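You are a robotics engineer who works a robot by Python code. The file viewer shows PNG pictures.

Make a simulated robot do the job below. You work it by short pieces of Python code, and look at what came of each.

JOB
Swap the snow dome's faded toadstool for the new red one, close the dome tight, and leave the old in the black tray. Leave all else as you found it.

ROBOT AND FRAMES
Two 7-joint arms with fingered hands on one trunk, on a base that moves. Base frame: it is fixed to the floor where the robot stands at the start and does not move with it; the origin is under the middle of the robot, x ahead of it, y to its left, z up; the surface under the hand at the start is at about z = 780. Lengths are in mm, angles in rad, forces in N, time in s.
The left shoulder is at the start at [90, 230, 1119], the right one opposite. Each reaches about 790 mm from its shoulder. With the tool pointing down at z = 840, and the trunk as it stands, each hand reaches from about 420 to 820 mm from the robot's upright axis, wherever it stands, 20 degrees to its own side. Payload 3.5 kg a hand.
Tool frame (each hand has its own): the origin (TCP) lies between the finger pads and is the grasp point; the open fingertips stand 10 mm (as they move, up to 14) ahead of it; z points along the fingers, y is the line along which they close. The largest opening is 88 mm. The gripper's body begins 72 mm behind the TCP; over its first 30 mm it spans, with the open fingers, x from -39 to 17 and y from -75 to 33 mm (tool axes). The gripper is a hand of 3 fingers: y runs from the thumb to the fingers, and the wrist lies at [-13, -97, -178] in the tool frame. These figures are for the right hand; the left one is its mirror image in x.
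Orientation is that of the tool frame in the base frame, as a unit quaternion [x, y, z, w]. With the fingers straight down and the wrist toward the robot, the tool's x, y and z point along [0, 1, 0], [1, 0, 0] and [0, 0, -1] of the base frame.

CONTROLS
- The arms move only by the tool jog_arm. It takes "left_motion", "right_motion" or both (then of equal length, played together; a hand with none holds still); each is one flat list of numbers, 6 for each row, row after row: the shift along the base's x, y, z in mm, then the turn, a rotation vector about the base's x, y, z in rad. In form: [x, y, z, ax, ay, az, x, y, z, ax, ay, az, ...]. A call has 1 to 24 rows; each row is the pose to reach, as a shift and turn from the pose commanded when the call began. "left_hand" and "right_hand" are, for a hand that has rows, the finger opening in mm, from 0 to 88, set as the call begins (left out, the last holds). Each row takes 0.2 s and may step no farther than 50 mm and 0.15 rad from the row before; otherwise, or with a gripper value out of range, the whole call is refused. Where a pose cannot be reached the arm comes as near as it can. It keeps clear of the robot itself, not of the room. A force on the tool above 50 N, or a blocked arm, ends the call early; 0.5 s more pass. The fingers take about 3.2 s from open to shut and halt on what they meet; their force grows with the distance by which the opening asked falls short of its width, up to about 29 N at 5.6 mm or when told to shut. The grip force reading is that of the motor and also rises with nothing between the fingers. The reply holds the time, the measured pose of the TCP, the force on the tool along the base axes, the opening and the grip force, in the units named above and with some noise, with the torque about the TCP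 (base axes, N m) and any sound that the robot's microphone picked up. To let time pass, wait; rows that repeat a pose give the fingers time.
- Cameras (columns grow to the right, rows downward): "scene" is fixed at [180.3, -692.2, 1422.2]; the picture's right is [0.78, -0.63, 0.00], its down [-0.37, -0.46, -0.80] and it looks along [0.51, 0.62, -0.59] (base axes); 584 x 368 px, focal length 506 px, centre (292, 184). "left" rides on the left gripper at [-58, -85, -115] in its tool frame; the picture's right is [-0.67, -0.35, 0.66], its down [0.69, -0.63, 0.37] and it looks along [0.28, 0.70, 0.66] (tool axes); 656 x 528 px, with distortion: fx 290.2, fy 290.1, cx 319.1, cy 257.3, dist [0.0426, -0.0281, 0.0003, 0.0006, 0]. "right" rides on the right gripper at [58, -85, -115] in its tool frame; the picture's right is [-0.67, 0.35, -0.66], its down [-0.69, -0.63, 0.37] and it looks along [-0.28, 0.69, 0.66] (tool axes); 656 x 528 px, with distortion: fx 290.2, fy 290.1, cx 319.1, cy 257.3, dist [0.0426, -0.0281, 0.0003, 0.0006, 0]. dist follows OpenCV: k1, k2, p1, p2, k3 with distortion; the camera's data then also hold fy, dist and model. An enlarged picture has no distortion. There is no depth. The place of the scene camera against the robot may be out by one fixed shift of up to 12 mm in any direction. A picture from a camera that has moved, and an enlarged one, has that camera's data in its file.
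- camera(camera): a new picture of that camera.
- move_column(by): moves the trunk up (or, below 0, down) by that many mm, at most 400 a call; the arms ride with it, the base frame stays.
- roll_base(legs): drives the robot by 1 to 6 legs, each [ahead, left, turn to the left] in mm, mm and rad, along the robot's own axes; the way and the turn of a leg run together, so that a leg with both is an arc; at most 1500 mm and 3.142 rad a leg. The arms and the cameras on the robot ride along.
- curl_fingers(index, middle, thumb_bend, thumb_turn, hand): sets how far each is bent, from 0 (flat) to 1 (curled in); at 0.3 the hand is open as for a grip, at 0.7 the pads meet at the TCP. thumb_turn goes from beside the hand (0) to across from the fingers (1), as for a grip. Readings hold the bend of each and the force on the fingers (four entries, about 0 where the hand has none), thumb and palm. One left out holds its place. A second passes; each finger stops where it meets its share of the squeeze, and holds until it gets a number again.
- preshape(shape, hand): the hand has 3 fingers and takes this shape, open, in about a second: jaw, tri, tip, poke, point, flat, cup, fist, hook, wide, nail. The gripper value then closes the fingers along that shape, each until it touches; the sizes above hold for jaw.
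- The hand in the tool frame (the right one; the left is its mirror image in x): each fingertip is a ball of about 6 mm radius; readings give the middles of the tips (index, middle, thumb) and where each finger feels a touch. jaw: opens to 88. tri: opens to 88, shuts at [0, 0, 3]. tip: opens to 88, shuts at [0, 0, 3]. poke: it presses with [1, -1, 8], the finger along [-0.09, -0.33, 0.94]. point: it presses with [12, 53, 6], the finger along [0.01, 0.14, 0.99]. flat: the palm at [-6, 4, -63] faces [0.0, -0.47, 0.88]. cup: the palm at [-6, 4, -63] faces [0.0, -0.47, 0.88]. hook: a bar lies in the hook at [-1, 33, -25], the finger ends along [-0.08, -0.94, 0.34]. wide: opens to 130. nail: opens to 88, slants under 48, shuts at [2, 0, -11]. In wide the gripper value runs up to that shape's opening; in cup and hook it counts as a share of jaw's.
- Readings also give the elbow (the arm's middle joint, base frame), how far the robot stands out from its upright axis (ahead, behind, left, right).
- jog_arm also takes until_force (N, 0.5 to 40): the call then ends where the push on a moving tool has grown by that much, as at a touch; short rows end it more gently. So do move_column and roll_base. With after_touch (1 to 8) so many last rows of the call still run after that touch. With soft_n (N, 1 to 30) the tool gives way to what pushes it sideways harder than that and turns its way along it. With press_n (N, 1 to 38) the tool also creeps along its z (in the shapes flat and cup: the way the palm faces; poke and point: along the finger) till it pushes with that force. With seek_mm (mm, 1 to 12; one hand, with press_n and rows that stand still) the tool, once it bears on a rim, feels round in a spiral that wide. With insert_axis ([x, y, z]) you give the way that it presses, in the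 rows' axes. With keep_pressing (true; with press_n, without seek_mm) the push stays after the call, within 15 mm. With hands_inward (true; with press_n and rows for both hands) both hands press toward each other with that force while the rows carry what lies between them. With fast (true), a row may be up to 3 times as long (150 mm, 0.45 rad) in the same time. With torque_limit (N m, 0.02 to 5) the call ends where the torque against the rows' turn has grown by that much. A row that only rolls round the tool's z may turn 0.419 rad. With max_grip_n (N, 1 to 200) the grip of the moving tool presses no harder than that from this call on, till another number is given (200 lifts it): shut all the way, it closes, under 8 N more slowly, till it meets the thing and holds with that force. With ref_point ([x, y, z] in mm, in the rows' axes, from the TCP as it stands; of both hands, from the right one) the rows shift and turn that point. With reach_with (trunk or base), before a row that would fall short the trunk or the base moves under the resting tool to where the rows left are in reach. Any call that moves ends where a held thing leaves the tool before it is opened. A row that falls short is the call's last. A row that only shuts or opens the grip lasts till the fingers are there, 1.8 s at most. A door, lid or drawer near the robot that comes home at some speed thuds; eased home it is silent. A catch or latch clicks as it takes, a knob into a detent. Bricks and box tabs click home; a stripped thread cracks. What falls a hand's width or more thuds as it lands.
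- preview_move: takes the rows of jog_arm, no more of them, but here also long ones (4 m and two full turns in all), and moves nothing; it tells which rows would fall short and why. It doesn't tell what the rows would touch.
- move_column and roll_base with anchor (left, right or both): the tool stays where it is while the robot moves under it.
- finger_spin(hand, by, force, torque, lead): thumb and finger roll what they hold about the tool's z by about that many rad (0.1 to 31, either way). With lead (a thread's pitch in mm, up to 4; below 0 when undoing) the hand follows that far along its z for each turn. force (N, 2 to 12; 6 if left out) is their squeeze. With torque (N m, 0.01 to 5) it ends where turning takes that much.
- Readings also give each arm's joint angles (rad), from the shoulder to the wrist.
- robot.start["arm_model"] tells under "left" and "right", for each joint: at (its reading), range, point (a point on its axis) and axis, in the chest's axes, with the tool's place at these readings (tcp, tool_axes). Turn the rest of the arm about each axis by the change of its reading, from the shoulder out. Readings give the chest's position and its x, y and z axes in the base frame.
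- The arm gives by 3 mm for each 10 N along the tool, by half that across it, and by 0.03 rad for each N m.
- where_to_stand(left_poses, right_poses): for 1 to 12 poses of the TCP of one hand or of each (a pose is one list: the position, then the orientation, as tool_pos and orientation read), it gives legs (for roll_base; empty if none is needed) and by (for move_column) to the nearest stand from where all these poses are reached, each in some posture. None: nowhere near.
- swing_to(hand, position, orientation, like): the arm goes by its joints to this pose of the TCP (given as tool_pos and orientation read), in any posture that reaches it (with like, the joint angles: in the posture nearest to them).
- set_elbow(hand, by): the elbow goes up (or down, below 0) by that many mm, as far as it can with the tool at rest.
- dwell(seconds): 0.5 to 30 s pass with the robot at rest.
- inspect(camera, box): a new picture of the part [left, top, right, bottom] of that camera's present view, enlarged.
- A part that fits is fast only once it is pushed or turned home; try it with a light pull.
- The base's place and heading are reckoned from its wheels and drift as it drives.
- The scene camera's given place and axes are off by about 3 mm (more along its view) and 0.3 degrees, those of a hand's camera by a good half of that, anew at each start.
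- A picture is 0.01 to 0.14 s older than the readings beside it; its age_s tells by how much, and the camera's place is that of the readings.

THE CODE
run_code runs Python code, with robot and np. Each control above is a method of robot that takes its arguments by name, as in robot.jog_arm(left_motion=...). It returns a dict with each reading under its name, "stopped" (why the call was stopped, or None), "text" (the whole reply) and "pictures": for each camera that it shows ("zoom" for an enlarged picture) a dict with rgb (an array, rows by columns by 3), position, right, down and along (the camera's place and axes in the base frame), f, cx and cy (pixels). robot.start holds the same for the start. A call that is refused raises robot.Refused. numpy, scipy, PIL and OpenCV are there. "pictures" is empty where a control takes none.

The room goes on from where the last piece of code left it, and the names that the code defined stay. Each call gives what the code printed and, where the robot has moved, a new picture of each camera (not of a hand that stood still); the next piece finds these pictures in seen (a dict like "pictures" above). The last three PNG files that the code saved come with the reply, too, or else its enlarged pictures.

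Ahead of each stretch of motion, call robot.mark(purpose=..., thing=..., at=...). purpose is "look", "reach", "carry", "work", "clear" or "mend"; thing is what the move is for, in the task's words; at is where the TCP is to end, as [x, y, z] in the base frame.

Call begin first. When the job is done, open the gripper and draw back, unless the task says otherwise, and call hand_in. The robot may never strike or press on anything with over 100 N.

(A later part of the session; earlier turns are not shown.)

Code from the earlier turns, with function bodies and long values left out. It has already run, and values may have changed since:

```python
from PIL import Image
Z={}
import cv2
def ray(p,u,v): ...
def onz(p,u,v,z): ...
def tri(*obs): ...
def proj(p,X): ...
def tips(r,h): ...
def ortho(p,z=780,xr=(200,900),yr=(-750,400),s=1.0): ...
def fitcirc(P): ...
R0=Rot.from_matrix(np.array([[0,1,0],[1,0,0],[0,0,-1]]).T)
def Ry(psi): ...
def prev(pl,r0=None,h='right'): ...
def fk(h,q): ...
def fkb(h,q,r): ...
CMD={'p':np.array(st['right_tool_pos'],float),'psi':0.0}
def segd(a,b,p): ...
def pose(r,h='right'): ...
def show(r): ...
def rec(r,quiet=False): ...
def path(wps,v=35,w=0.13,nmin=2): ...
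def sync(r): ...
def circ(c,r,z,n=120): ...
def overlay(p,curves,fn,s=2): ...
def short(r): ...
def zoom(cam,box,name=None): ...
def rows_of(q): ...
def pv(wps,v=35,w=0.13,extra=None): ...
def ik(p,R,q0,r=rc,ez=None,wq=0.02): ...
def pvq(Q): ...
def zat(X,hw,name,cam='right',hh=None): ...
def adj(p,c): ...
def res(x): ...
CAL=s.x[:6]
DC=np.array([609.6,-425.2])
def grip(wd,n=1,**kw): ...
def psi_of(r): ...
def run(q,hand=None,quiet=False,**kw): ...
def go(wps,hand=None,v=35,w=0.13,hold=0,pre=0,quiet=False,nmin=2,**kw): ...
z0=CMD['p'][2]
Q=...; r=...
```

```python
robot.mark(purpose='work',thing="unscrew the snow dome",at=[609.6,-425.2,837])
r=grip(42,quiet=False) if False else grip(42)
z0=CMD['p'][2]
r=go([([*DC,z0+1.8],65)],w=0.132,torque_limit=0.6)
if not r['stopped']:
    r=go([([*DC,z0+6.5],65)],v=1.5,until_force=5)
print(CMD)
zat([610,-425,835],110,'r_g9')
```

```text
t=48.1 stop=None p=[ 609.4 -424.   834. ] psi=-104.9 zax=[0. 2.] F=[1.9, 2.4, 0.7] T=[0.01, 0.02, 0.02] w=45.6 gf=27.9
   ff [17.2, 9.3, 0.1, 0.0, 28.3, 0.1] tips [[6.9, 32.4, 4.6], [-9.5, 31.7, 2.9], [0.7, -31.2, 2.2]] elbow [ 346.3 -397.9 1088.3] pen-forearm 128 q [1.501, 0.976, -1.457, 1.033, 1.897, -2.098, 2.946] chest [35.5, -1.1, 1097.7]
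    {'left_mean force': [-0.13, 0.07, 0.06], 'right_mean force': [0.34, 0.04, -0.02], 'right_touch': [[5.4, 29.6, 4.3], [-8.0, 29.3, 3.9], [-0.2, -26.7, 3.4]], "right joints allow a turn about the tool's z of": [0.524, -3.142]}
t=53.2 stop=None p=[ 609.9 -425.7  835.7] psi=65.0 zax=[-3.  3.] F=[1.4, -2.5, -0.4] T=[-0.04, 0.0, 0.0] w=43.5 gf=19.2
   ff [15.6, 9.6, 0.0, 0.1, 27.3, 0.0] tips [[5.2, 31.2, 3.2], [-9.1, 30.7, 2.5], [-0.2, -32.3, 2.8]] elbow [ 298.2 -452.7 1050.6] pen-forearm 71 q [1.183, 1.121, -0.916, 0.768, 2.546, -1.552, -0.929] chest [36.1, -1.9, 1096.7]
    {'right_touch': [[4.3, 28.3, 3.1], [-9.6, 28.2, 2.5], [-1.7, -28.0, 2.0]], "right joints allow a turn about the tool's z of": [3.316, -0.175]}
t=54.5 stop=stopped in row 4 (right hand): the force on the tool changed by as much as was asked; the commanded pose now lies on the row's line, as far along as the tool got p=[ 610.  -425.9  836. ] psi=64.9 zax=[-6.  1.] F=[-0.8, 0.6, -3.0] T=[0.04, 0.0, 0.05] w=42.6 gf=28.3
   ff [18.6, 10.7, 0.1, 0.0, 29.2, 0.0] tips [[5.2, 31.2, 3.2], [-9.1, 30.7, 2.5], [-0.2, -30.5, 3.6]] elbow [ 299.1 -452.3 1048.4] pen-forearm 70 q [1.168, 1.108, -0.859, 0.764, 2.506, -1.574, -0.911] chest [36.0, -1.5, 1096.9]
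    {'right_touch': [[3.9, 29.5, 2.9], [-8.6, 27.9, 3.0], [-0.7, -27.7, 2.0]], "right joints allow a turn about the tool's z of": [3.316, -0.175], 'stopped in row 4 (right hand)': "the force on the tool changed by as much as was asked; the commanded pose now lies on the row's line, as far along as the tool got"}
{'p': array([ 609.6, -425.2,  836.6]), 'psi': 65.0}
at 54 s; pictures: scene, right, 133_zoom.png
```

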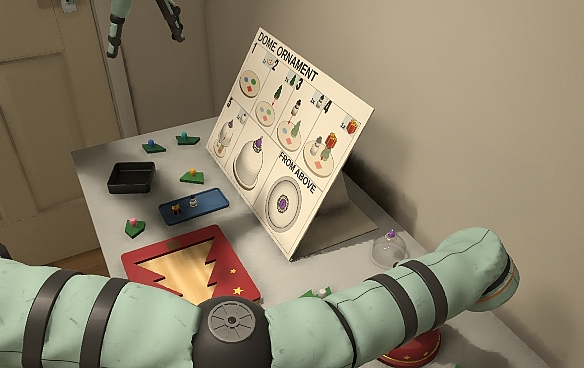

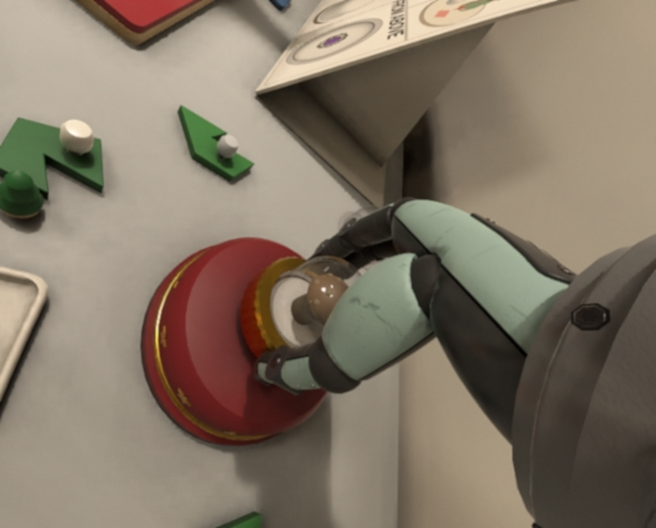

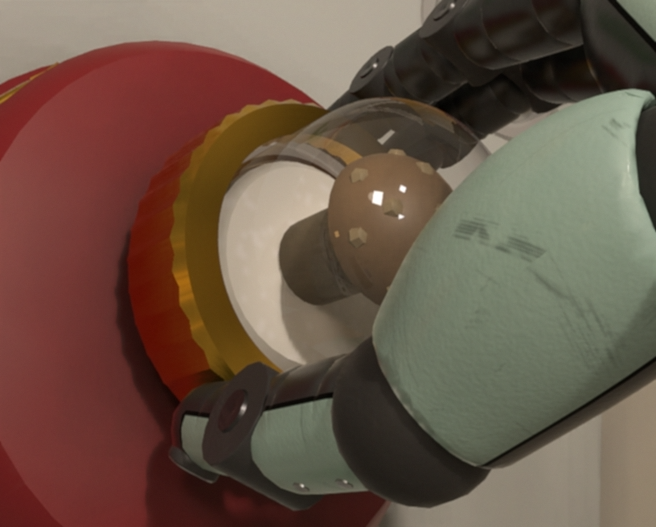

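```python
robot.mark(purpose='work',thing="new grip on the dome's collar",at=[609.6,-425.2,835.6])
z=CMD['p'][2]
Q=np.vstack([[[*DC,z-1,65]]*5,path([([*DC,z],-105)],w=0.2)-[0,0,1,0]])
print(len(Q),pvq(Q))
r=run(Q,hand=74)
zat([610,-425,825],50,'s_g10',cam='scene',hh=42)
robot.mark(purpose='work',thing="unscrew the snow dome",at=[609.6,-425.2,838])
r=grip(42)
z0=CMD['p'][2]
r=go([([*DC,z0+1.2,],-80),([*DC,z0+1.9],-35)],w=0.132,hold=2,torque_limit=0.6)
zat([610,-425,825],50,'s_g11',cam='scene',hh=42)
zat([610,-425,835],110,'r_g11')
```

```text
20 every row is in reach
t=58.8 stop=None p=[ 610.  -425.4  836. ] psi=-105.1 zax=[3. 8.] F=[0.3, -0.3, -0.1] T=[0.02, -0.03, -0.01] w=75.7 gf=0.0
   ff [0.1, 0.0, 0.0, 0.1, 0.1, 0.0] tips [[5.4, 43.3, 2.4], [-9.8, 43.7, 4.8], [-0.2, -44.1, 2.7]] elbow [ 346.2 -399.6 1078.9] pen-forearm 122 q [1.461, 0.972, -1.372, 1.033, 1.868, -2.145, 2.958] chest [35.0, -1.7, 1097.6]
    {"right joints allow a turn about the tool's z of": [0.349, -3.142]}
t=60.1 stop=None p=[ 610.2 -425.3  835.8] psi=-104.7 zax=[1. 4.] F=[0.5, -0.3, 0.4] T=[-0.02, -0.03, 0.05] w=45.8 gf=27.9
   ff [18.0, 9.8, 0.1, 0.0, 27.3, 0.0] tips [[5.1, 31.2, 3.6], [-9.4, 29.5, 3.4], [-0.3, -30.6, 3.0]] elbow [ 346.2 -399.6 1078.9] pen-forearm 122 q [1.461, 0.974, -1.372, 1.035, 1.864, -2.143, 2.955] chest [35.0, -1.9, 1097.6]
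    {'left_mean force': [0.06, -0.13, -0.04], 'right_mean force': [-0.22, -0.35, -0.05], 'right_touch': [[3.9, 28.6, 2.5], [-9.4, 27.9, 3.3], [-0.1, -28.5, 2.8]], "right joints allow a turn about the tool's z of": [0.349, -3.142]}
t=62.9 stop=None p=[ 608.7 -425.3  836.9] psi=-35.1 zax=[-0.  4.] F=[2.7, -1.5, -1.3] T=[-0.01, 0.03, 0.05] w=44.0 gf=13.1
   ff [12.6, 7.1, 0.1, 0.0, 17.2, 0.0] tips [[5.1, 31.2, 3.6], [-9.0, 30.3, 3.8], [-1.3, -31.6, 2.8]] elbow [ 261.  -486.7 1090.4] pen-forearm 86 q [1.218, 1.34, -1.192, 1.564, 1.269, -1.29, 1.714] chest [36.2, -1.0, 1099.3]
    {'left_mean force': [-0.38, 0.0, 0.08], 'right_mean force': [1.17, -2.13, -0.93], 'right_touch': [[5.7, 27.8, 3.5], [-8.9, 27.1, 2.8], [0.0, -28.9, 2.2]], "right joints allow a turn about the tool's z of": [1.745, -1.92]}
at 63 s; pictures: scene, right, 138_zoom.png, 142_zoom.png, 144_zoom.png
```

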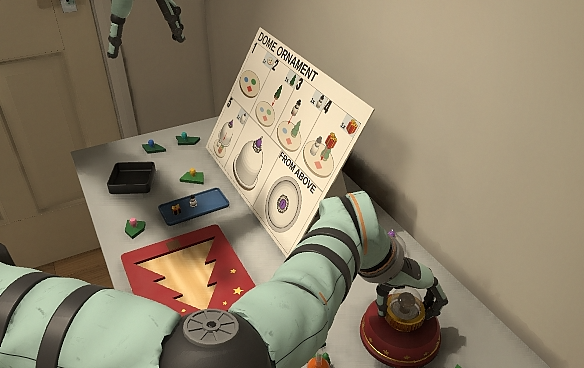

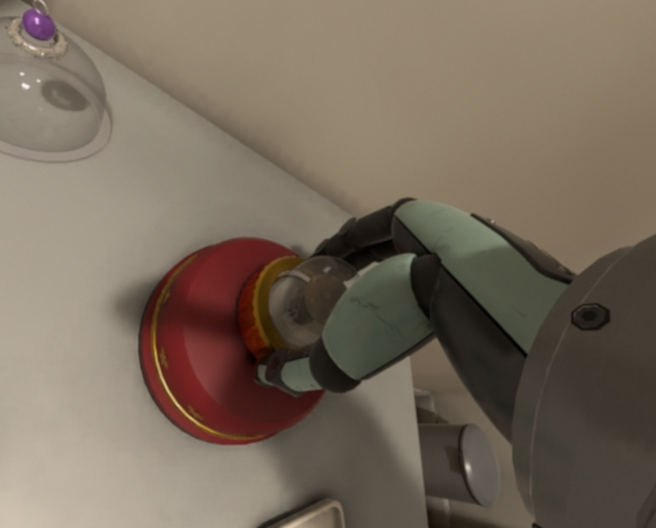

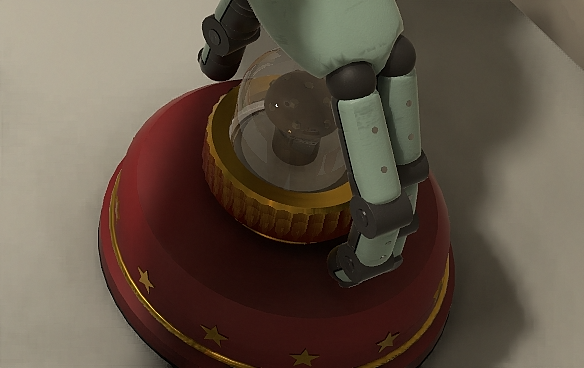

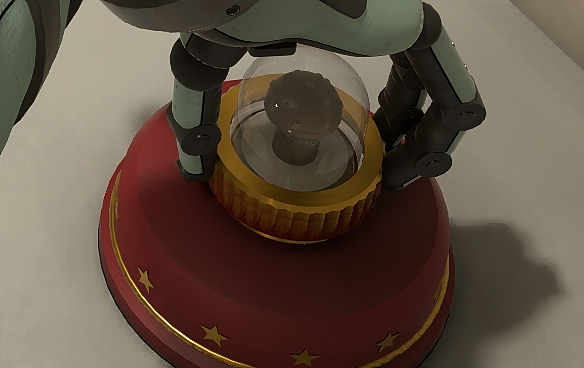

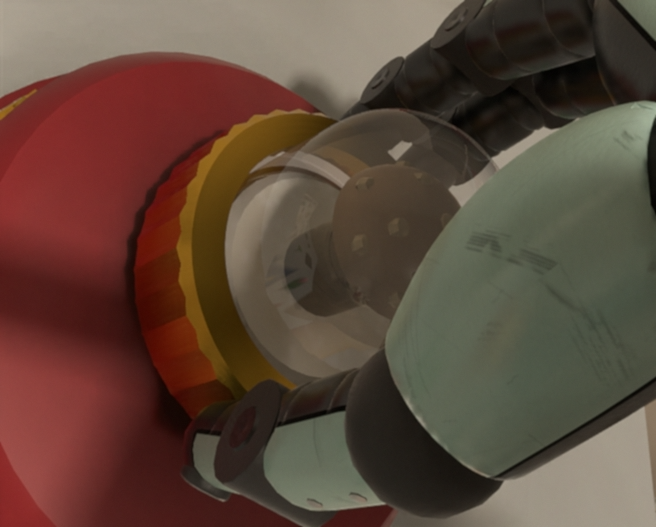

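```python
z0=CMD['p'][2]
r=go([([*DC,z0+6],-35)],v=1.5,until_force=5)
print(CMD)
if r['stopped']:
    z0=CMD['p'][2]
    r=go([([*DC,z0+1.5],65)],w=0.132,hold=2,torque_limit=0.6)
zat([610,-425,825],50,'s_g12',cam='scene',hh=42)
zat([610,-425,835],110,'r_g12')
```

```text
t=64.2 stop=stopped in row 4 (right hand): the force on the tool changed by as much as was asked; the commanded pose now lies on the row's line, as far along as the tool got p=[ 608.2 -425.5  837. ] psi=-35.1 zax=[-0.  4.] F=[3.0, -3.0, -0.5] T=[-0.02, 0.02, 0.02] w=45.7 gf=20.3
   ff [14.6, 7.9, 0.0, 0.0, 18.2, 0.0] tips [[5.1, 31.2, 3.6], [-8.6, 31.2, 2.5], [-0.1, -31.9, 2.5]] elbow [ 263.  -486.9 1095.2] pen-forearm 87 q [1.244, 1.347, -1.232, 1.569, 1.271, -1.274, 1.724] chest [36.5, -1.2, 1099.6]
    {'right_touch': [[4.5, 27.9, 2.8], [-7.6, 26.9, 4.2], [0.5, -27.9, 1.8]], "right joints allow a turn about the tool's z of": [1.571, -1.92], 'stopped in row 4 (right hand)': "the force on the tool changed by as much as was asked; the commanded pose now lies on the row's line, as far along as the tool got"}
{'p': array([ 609.6, -425.2,  837.5]), 'psi': -35.0}
t=67.6 stop=None p=[ 608.3 -424.9  837.6] psi=65.0 zax=[-3.  3.] F=[2.5, -0.3, -0.8] T=[0.0, -0.03, -0.04] w=45.6 gf=20.3
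   ff [13.3, 7.2, 0.0, 0.0, 19.6, 0.0] tips [[5.1, 31.2, 3.6], [-8.6, 30.2, 3.9], [-2.0, -32.1, 3.5]] elbow [ 294.9 -452.2 1049.7] pen-forearm 71 q [1.159, 1.11, -0.84, 0.773, 2.498, -1.58, -0.902] chest [36.8, -2.4, 1097.9]
    {'left_mean force': [-0.09, 0.31, -0.03], 'right_mean force': [2.43, -0.98, -1.62], 'right_touch': [[5.1, 28.9, 2.6], [-9.3, 27.0, 3.3], [-1.4, -28.9, 2.5]], "right joints allow a turn about the tool's z of": [3.316, -0.175]}
at 68 s; pictures: scene, right, 149_zoom.png, 151_zoom.png
```

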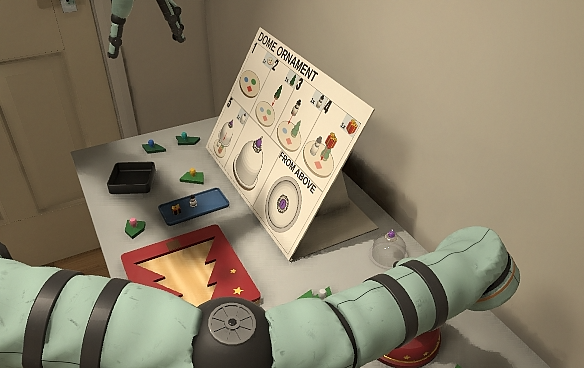

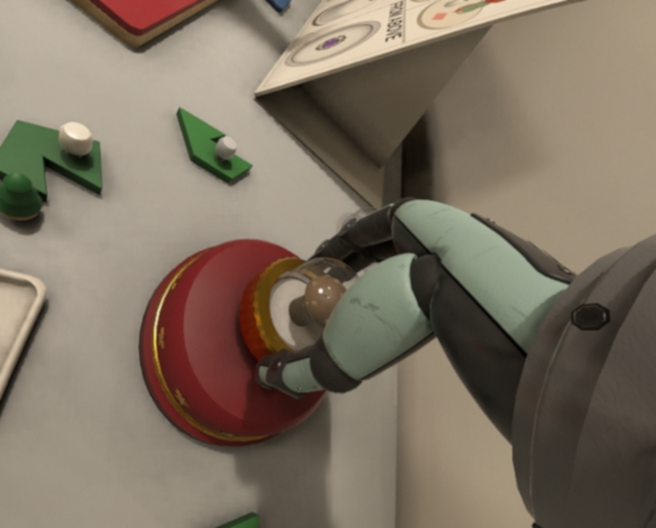

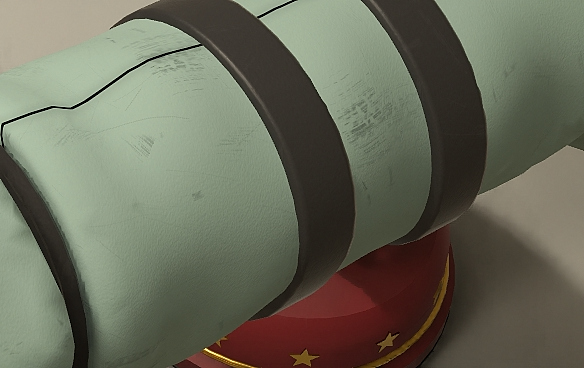

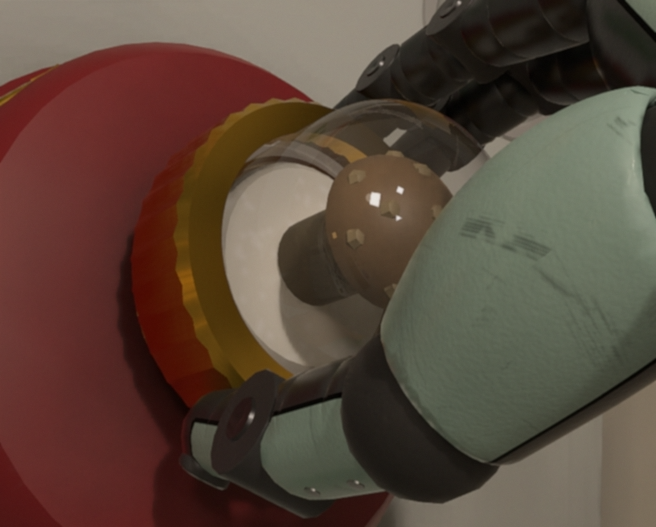

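```python
z0=CMD['p'][2]
r=go([([*DC,z0+6],65)],v=1.5,until_force=6)
print(CMD)
if r['stopped']:
    robot.mark(purpose='work',thing="new grip on the dome's collar",at=[609.6,-425.2,836.5])
    z=CMD['p'][2]
    P=path([([*DC,z],-105)],w=0.2);P[:,2]=np.linspace(z-1,836.3,len(P))
    Q=np.vstack([[[*DC,z-0.7,65]]*5,P])
    r=run(Q,hand=74)
    zat([610,-425,825],50,'s_g13',cam='scene',hh=42)
    robot.mark(purpose='work',thing="unscrew the snow dome",at=[609.6,-425.2,838])
    r=grip(41)
    zat([610,-425,835],110,'r_g13')
    z0=CMD['p'][2]
    r=go([([*DC,z0+1.5,],-80),([*DC,z0+2.5],-25)],w=0.132,hold=2,torque_limit=0.6)
zat([610,-425,825],50,'s_g14',cam='scene',hh=42)
zat([610,-425,835],110,'r_g14')
```

```text
t=68.8 stop=stopped in row 3 (right hand): the force on the tool changed by as much as was asked; the commanded pose now lies on the row's line, as far along as the tool got p=[ 608.5 -425.   837.5] psi=65.0 zax=[-3.  3.] F=[3.4, -1.0, -3.2] T=[-0.02, -0.01, 0.02] w=46.1 gf=22.1
   ff [14.4, 8.9, 0.0, 0.1, 21.5, 0.1] tips [[5.1, 31.2, 3.6], [-9.2, 29.9, 3.2], [-1.2, -31.3, 3.1]] elbow [ 299.  -453.1 1050.4] pen-forearm 72 q [1.159, 1.107, -0.838, 0.77, 2.496, -1.581, -0.902] chest [36.8, -2.2, 1098.0]
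    {'right_touch': [[4.6, 27.5, 2.9], [-8.6, 27.7, 3.0], [-1.5, -28.7, 1.7]], "right joints allow a turn about the tool's z of": [3.491, -0.175], 'stopped in row 3 (right hand)': "the force on the tool changed by as much as was asked; the commanded pose now lies on the row's line, as far along as the tool got"}
{'p': array([ 609.6, -425.2,  839. ]), 'psi': 65.0}
t=74.5 stop=None p=[ 608.9 -424.7  836.3] psi=-105.1 zax=[5. 5.] F=[0.4, -0.4, -0.4] T=[0.03, -0.01, 0.01] w=74.7 gf=0.2
   ff [0.0, 0.0, 0.0, 0.0, 0.0, 0.1] tips [[5.3, 43.2, 4.0], [-10.0, 43.0, 4.6], [-0.1, -43.9, 2.7]] elbow [ 342.7 -402.2 1079.2] pen-forearm 121 q [1.447, 0.967, -1.342, 1.028, 1.857, -2.159, 2.958] chest [35.1, -1.0, 1098.9]
    {"right joints allow a turn about the tool's z of": [0.524, -3.142]}
t=75.8 stop=None p=[ 608.6 -424.9  836.1] psi=-104.9 zax=[5. 7.] F=[0.0, -0.3, -0.4] T=[0.01, -0.03, 0.0] w=45.2 gf=29.3
   ff [17.7, 9.4, 0.1, 0.0, 27.9, 0.1] tips [[5.5, 31.5, 3.8], [-10.1, 31.8, 3.4], [0.1, -30.6, 2.9]] elbow [ 342.7 -402.2 1079.2] pen-forearm 121 q [1.445, 0.969, -1.342, 1.033, 1.857, -2.159, 2.958] chest [35.1, -1.4, 1098.9]
    {'left_mean force': [-0.13, 0.04, 0.15], 'right_mean force': [-0.11, 0.01, 0.19], 'right_touch': [[5.4, 28.6, 3.2], [-7.7, 27.7, 3.1], [-0.9, -28.6, 2.7]], "right joints allow a turn about the tool's z of": [0.524, -3.142]}
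t=78.9 stop=None p=[ 609.4 -426.8  837.9] psi=-25.3 zax=[-1.  2.] F=[0.7, -0.5, -1.1] T=[-0.01, 0.01, 0.03] w=44.6 gf=18.7
   ff [13.8, 6.7, 0.0, 0.0, 19.7, 0.0] tips [[4.9, 31.7, 3.3], [-10.2, 29.9, 2.6], [1.4, -31.7, 2.8]] elbow [ 252.6 -493.7 1093.3] pen-forearm 82 q [1.203, 1.375, -1.19, 1.567, 1.272, -1.138, 1.485] chest [34.9, -2.9, 1099.1]
    {'left_mean force': [0.04, 0.2, 0.02], 'right_mean force': [-0.18, -0.14, -0.69], 'right_touch': [[5.2, 29.6, 3.1], [-8.8, 25.6, 2.9], [-0.2, -27.4, 2.7]], "right joints allow a turn about the tool's z of": [1.745, -1.745]}
at 79 s; pictures: scene, right, 159_zoom.png, 162_zoom.png, 164_zoom.png
```

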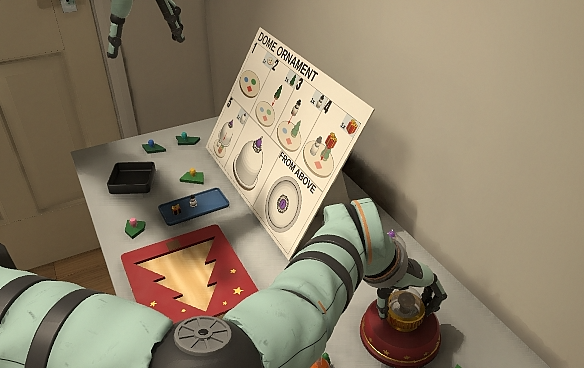

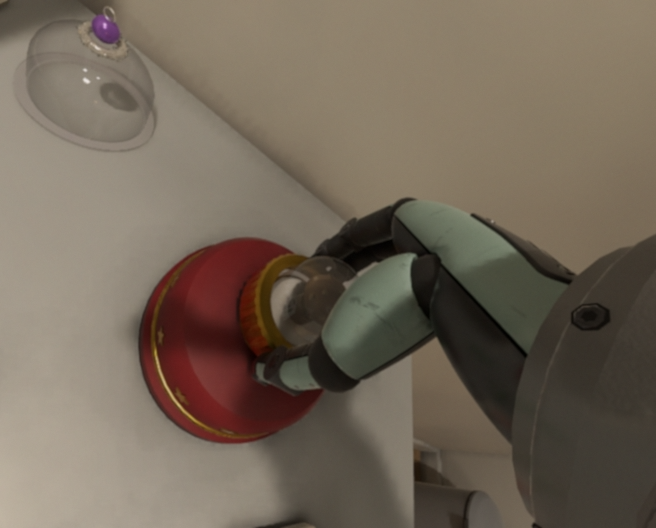

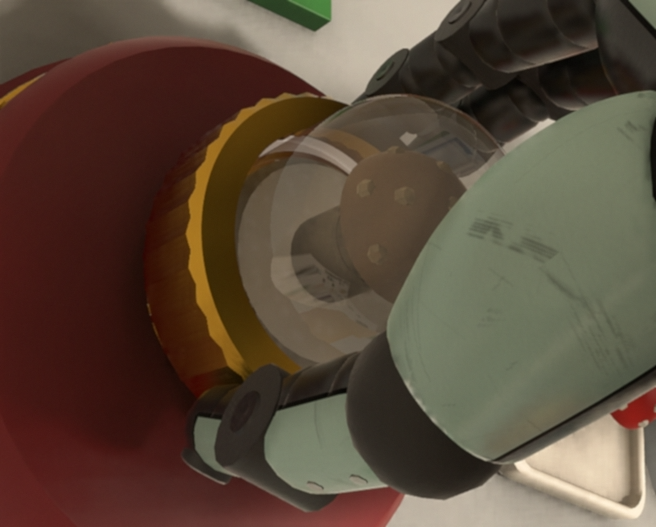

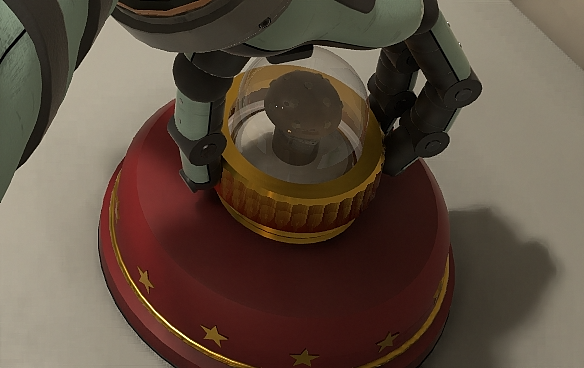

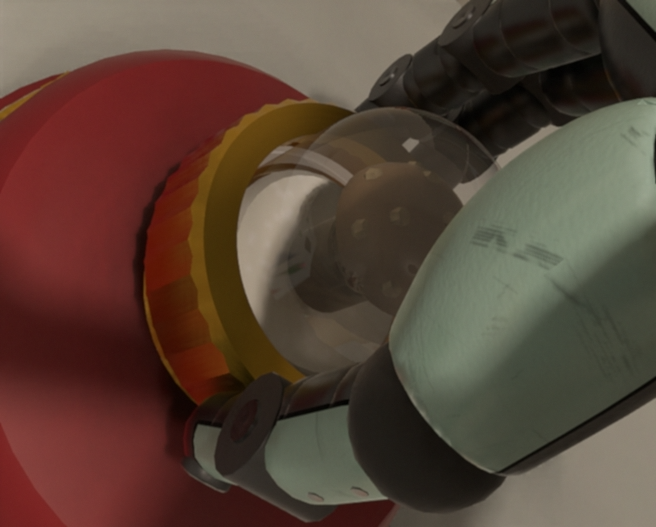

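```python
ZFREE=CMD['p'][2];print(ZFREE)
robot.mark(purpose='carry',thing="dome",at=[609.6,-425.2,895])
r=go([([*DC,ZFREE+16],-25)],v=3,until_force=5)
zat([610,-425,835],50,'s_g15',cam='scene',hh=42)
zat([610,-425,845],110,'r_g15')
if not r['stopped']:
    r=go([([*DC,897],-25)],v=10,hold=2)
    zat([610,-425,845],50,'s_g16',cam='scene',hh=42)
    zat([610,-425,860],110,'r_g16')
```

```text
838.8
t=80.6 stop=None p=[ 608.  -424.7  854.7] psi=-25.3 zax=[-1.  2.] F=[0.5, -0.4, -0.6] T=[-0.04, 0.01, 0.01] w=45.5 gf=23.4
   ff [12.7, 6.1, 0.1, 0.0, 18.1, 0.0] tips [[5.8, 32.3, 4.4], [-8.6, 29.9, 2.9], [-0.2, -31.3, 2.7]] elbow [ 248.5 -494.6 1100.2] pen-forearm 94 q [1.223, 1.398, -1.178, 1.588, 1.311, -1.171, 1.478] chest [34.9, -3.0, 1099.1]
    {'right_touch': [[5.8, 28.6, 3.0], [-7.4, 27.4, 3.0], [0.2, -27.5, 2.6]], "right joints allow a turn about the tool's z of": [1.396, -1.745]}
t=82.3 stop=None p=[ 608.6 -425.1  895.9] psi=-25.3 zax=[-1.  2.] F=[0.4, 0.8, -0.8] T=[0.01, -0.02, -0.01] w=44.8 gf=19.6
   ff [13.9, 6.8, 0.0, 0.0, 20.4, 0.1] tips [[5.2, 31.3, 3.1], [-8.6, 29.9, 2.9], [-0.1, -32.1, 3.7]] elbow [ 246.3 -497.1 1119.9] pen-forearm 126 q [1.285, 1.438, -1.148, 1.609, 1.408, -1.255, 1.45] chest [34.8, -2.9, 1099.1]
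    {'left_mean force': [0.17, 0.75, 0.08], 'right_mean force': [-0.26, 0.09, -0.73], 'right_touch': [[5.2, 27.9, 2.9], [-8.1, 26.0, 2.9], [-0.1, -27.6, 3.0]], "right joints allow a turn about the tool's z of": [1.396, -1.745]}
at 82 s; pictures: scene, right, 170_zoom.png, 173_zoom.png, 175_zoom.png
```

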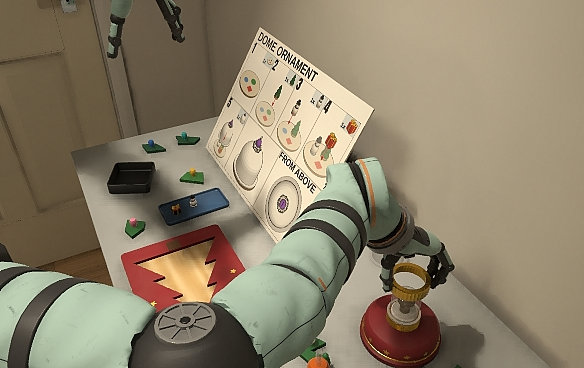

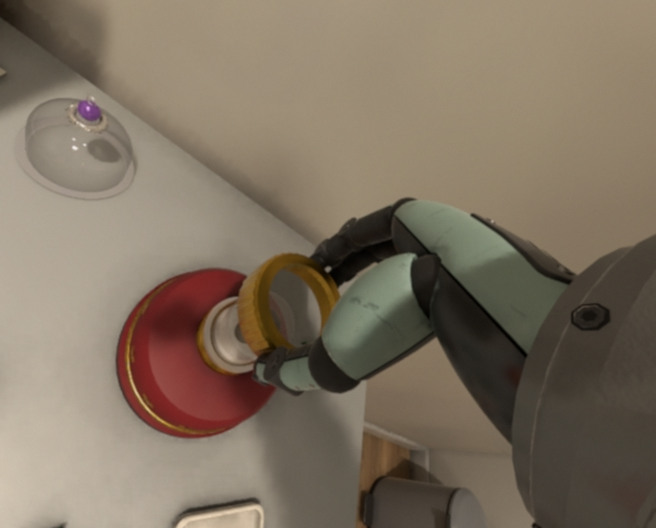

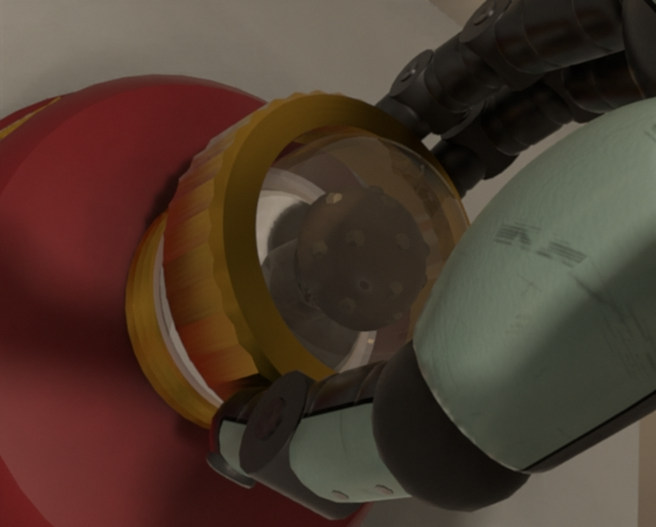

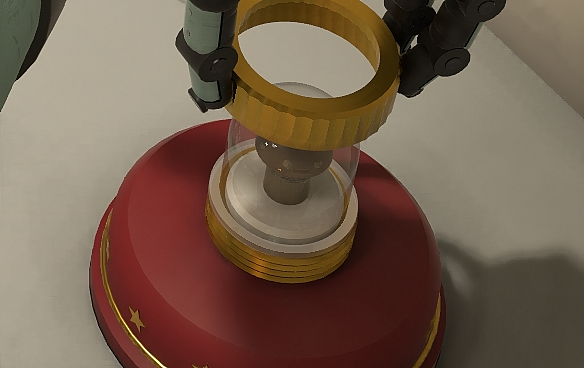

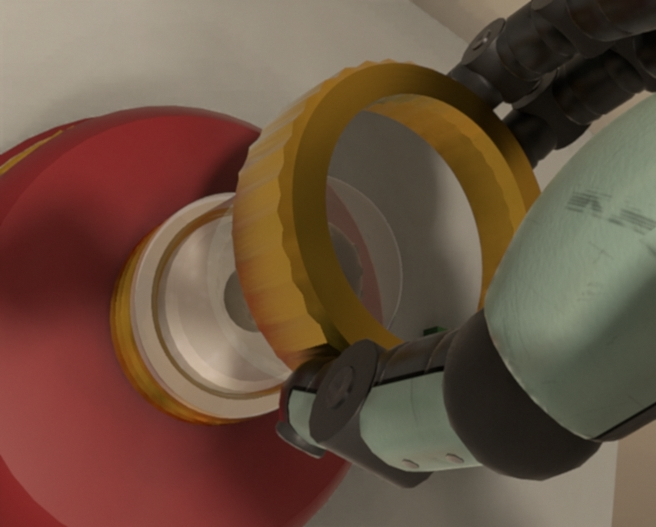

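```python
ims=[ortho(adj(Z[k],CAL),z=776,xr=(330,790),yr=(-620,-180),s=1.5) for k in ('m1','r_new3_full')]
for im in ims:
    for (x,y),rr in (((452,-290),30),((634,-314),26)):
        cv2.circle(im,(int((-180-y)*1.5),int((790-x)*1.5)),int(rr*1.5),(255,0,255),1)
Image.fromarray(np.hstack(ims)).save('a.png')
p=zat([610,-425,845],30,'s_glass',cam='scene',hh=30)
Image.fromarray(p['rgb']).resize((1168,736),Image.BICUBIC).save('b.png')
RS=np.array([452,-290.])
pv([([570,-385,900],-25),([475,-305,860],-25),([*RS,803],-25)],extra=[([*RS,788],-25)])
```

```text
9 every row is in reach
at 82 s; pictures: scene, a.png, b.png
```

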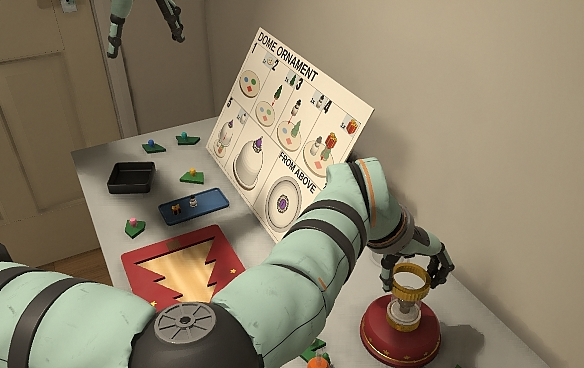

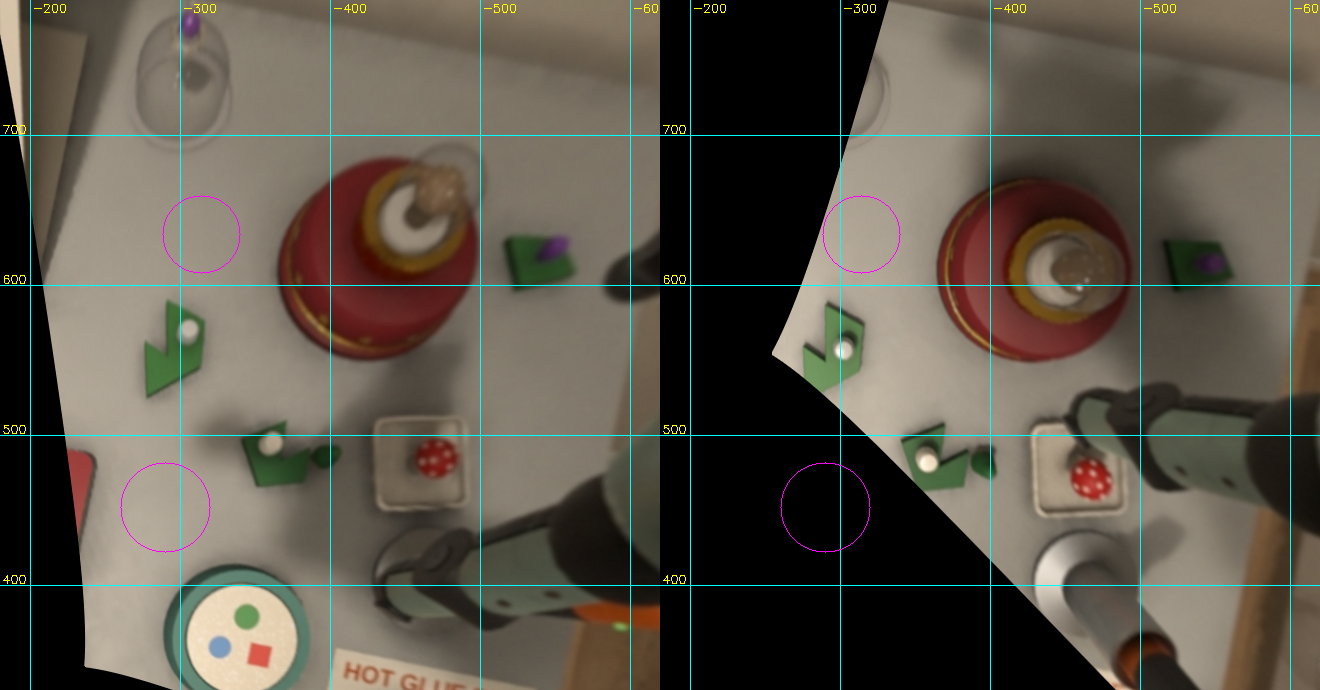

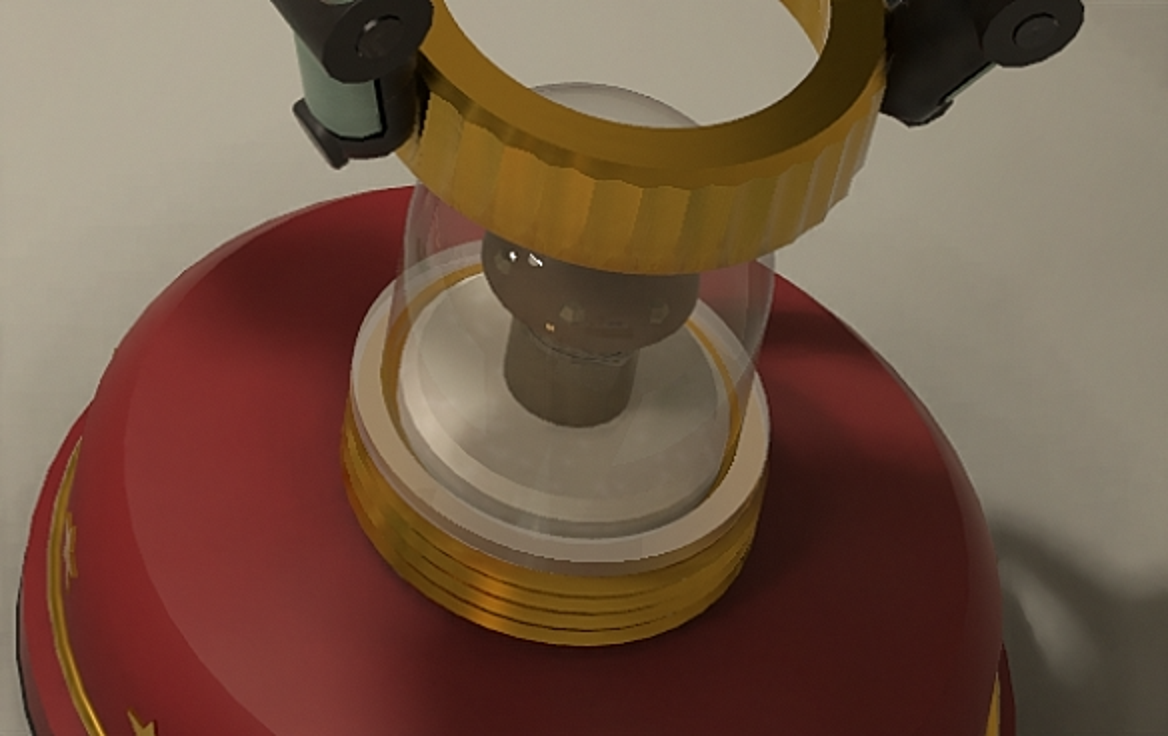

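```python
RS=np.array([453,-287.])
robot.mark(purpose='carry',thing="dome's screw ring",at=[*RS,790])
wp=[([570,-385,906],-25),([470,-302,865],-25),([*RS,803],-25)]
if pv(wp,v=30):
    r=go(wp,v=30)
    zat([*RS,790],110,'r_ring0')
    r=go([([*RS,783],-25)],v=2,until_force=3)
    print(CMD)
    zat([*RS,785],110,'r_ring1')
    zat([*RS,785],50,'s_ring1',cam='scene')
```

```text
10 every row is in reach
t=85.3 stop=None p=[ 452.1 -287.8  801.8] psi=-25.4 zax=[-1.  2.] F=[-0.3, -0.5, -0.4] T=[0.0, -0.01, -0.02] w=44.8 gf=20.1
   ff [14.4, 6.0, 0.0, 0.0, 19.9, 0.0] tips [[5.2, 31.3, 3.1], [-9.3, 30.7, 2.8], [-0.2, -31.9, 1.5]] elbow [ 241.4 -497.1 1080.3] pen-forearm 145 q [1.121, 1.393, -1.309, 2.307, 1.082, -1.644, 2.335] chest [33.2, -0.5, 1099.3]
    {'right_touch': [[4.9, 27.6, 2.1], [-8.3, 26.3, 2.7], [-0.1, -28.7, 2.4]], "right joints allow a turn about the tool's z of": [0.524, -0.873]}
t=87.5 stop=stopped in row 9 (right hand): the force on the tool changed by as much as was asked; the commanded pose now lies on the row's line, as far along as the tool got p=[ 451.6 -287.8  790.2] psi=-25.3 zax=[0. 0.] F=[0.0, -0.1, 0.1] T=[-0.04, 0.0, 0.03] w=44.8 gf=20.2
   ff [14.3, 6.1, 0.1, 0.0, 20.0, 0.0] tips [[5.2, 31.3, 3.1], [-8.6, 30.1, 3.3], [-0.2, -31.9, 1.5]] elbow [ 238.2 -497.8 1074.5] pen-forearm 143 q [1.093, 1.372, -1.318, 2.286, 1.038, -1.63, 2.339] chest [33.1, -0.4, 1099.3]
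    {'right_touch': [[4.9, 28.1, 3.0], [-7.7, 26.1, 2.7], [-0.3, -27.3, 2.3]], "right joints allow a turn about the tool's z of": [0.524, -1.047], 'stopped in row 9 (right hand)': "the force on the tool changed by as much as was asked; the commanded pose now lies on the row's line, as far along as the tool got"}
{'p': array([ 453.  , -287.  ,  790.19]), 'psi': -25.0}
at 88 s; pictures: scene, right, 184_zoom.png, 187_zoom.png, 189_zoom.png
```

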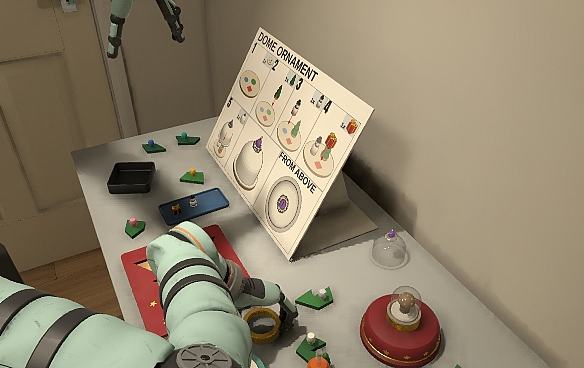

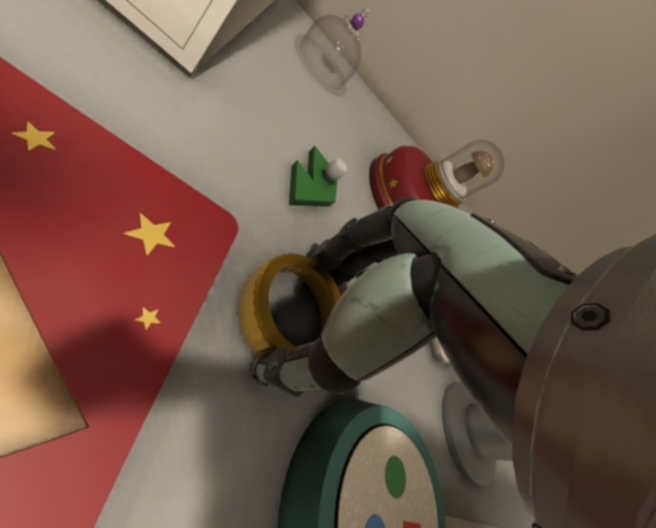

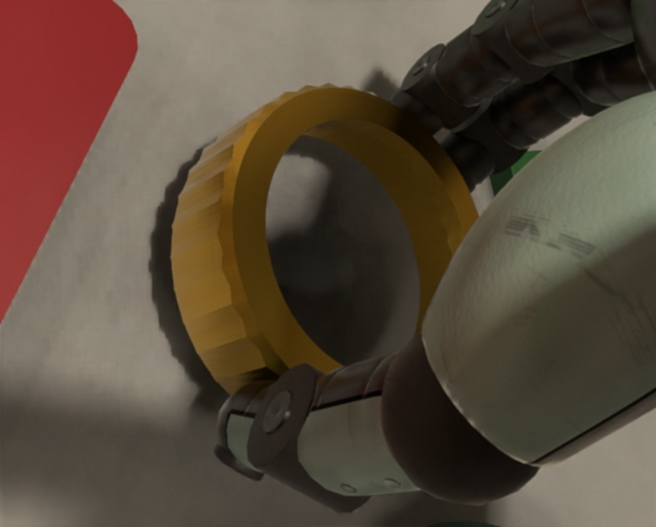

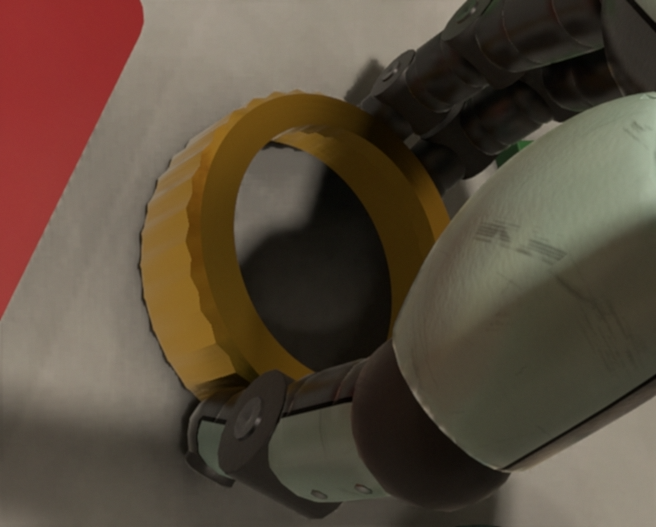

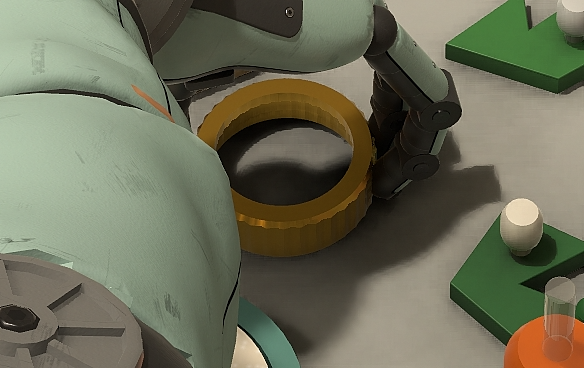

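```python
RZ=CMD['p'][2]
p=zat([610,-425,848],52,'r_side',hh=42)
c=DC
cv_=[circ(c,24,828),circ(c,24,816),circ(c,21,853),circ(c,1,874),circ(c,7.5,832),circ(c,12,851),circ(c,1,864)]
overlay(adj(p,CAL),cv_,'a.png')
Image.fromarray(p['rgb']).resize((1312,1054),Image.BICUBIC).save('b.png')
p=zat([610,-425,845],30,'s_glass2',cam='scene',hh=30)
Image.fromarray(p['rgb']).resize((1168,736),Image.BICUBIC).save('c.png')
```

```text
at 88 s; pictures: a.png, b.png, c.png
```

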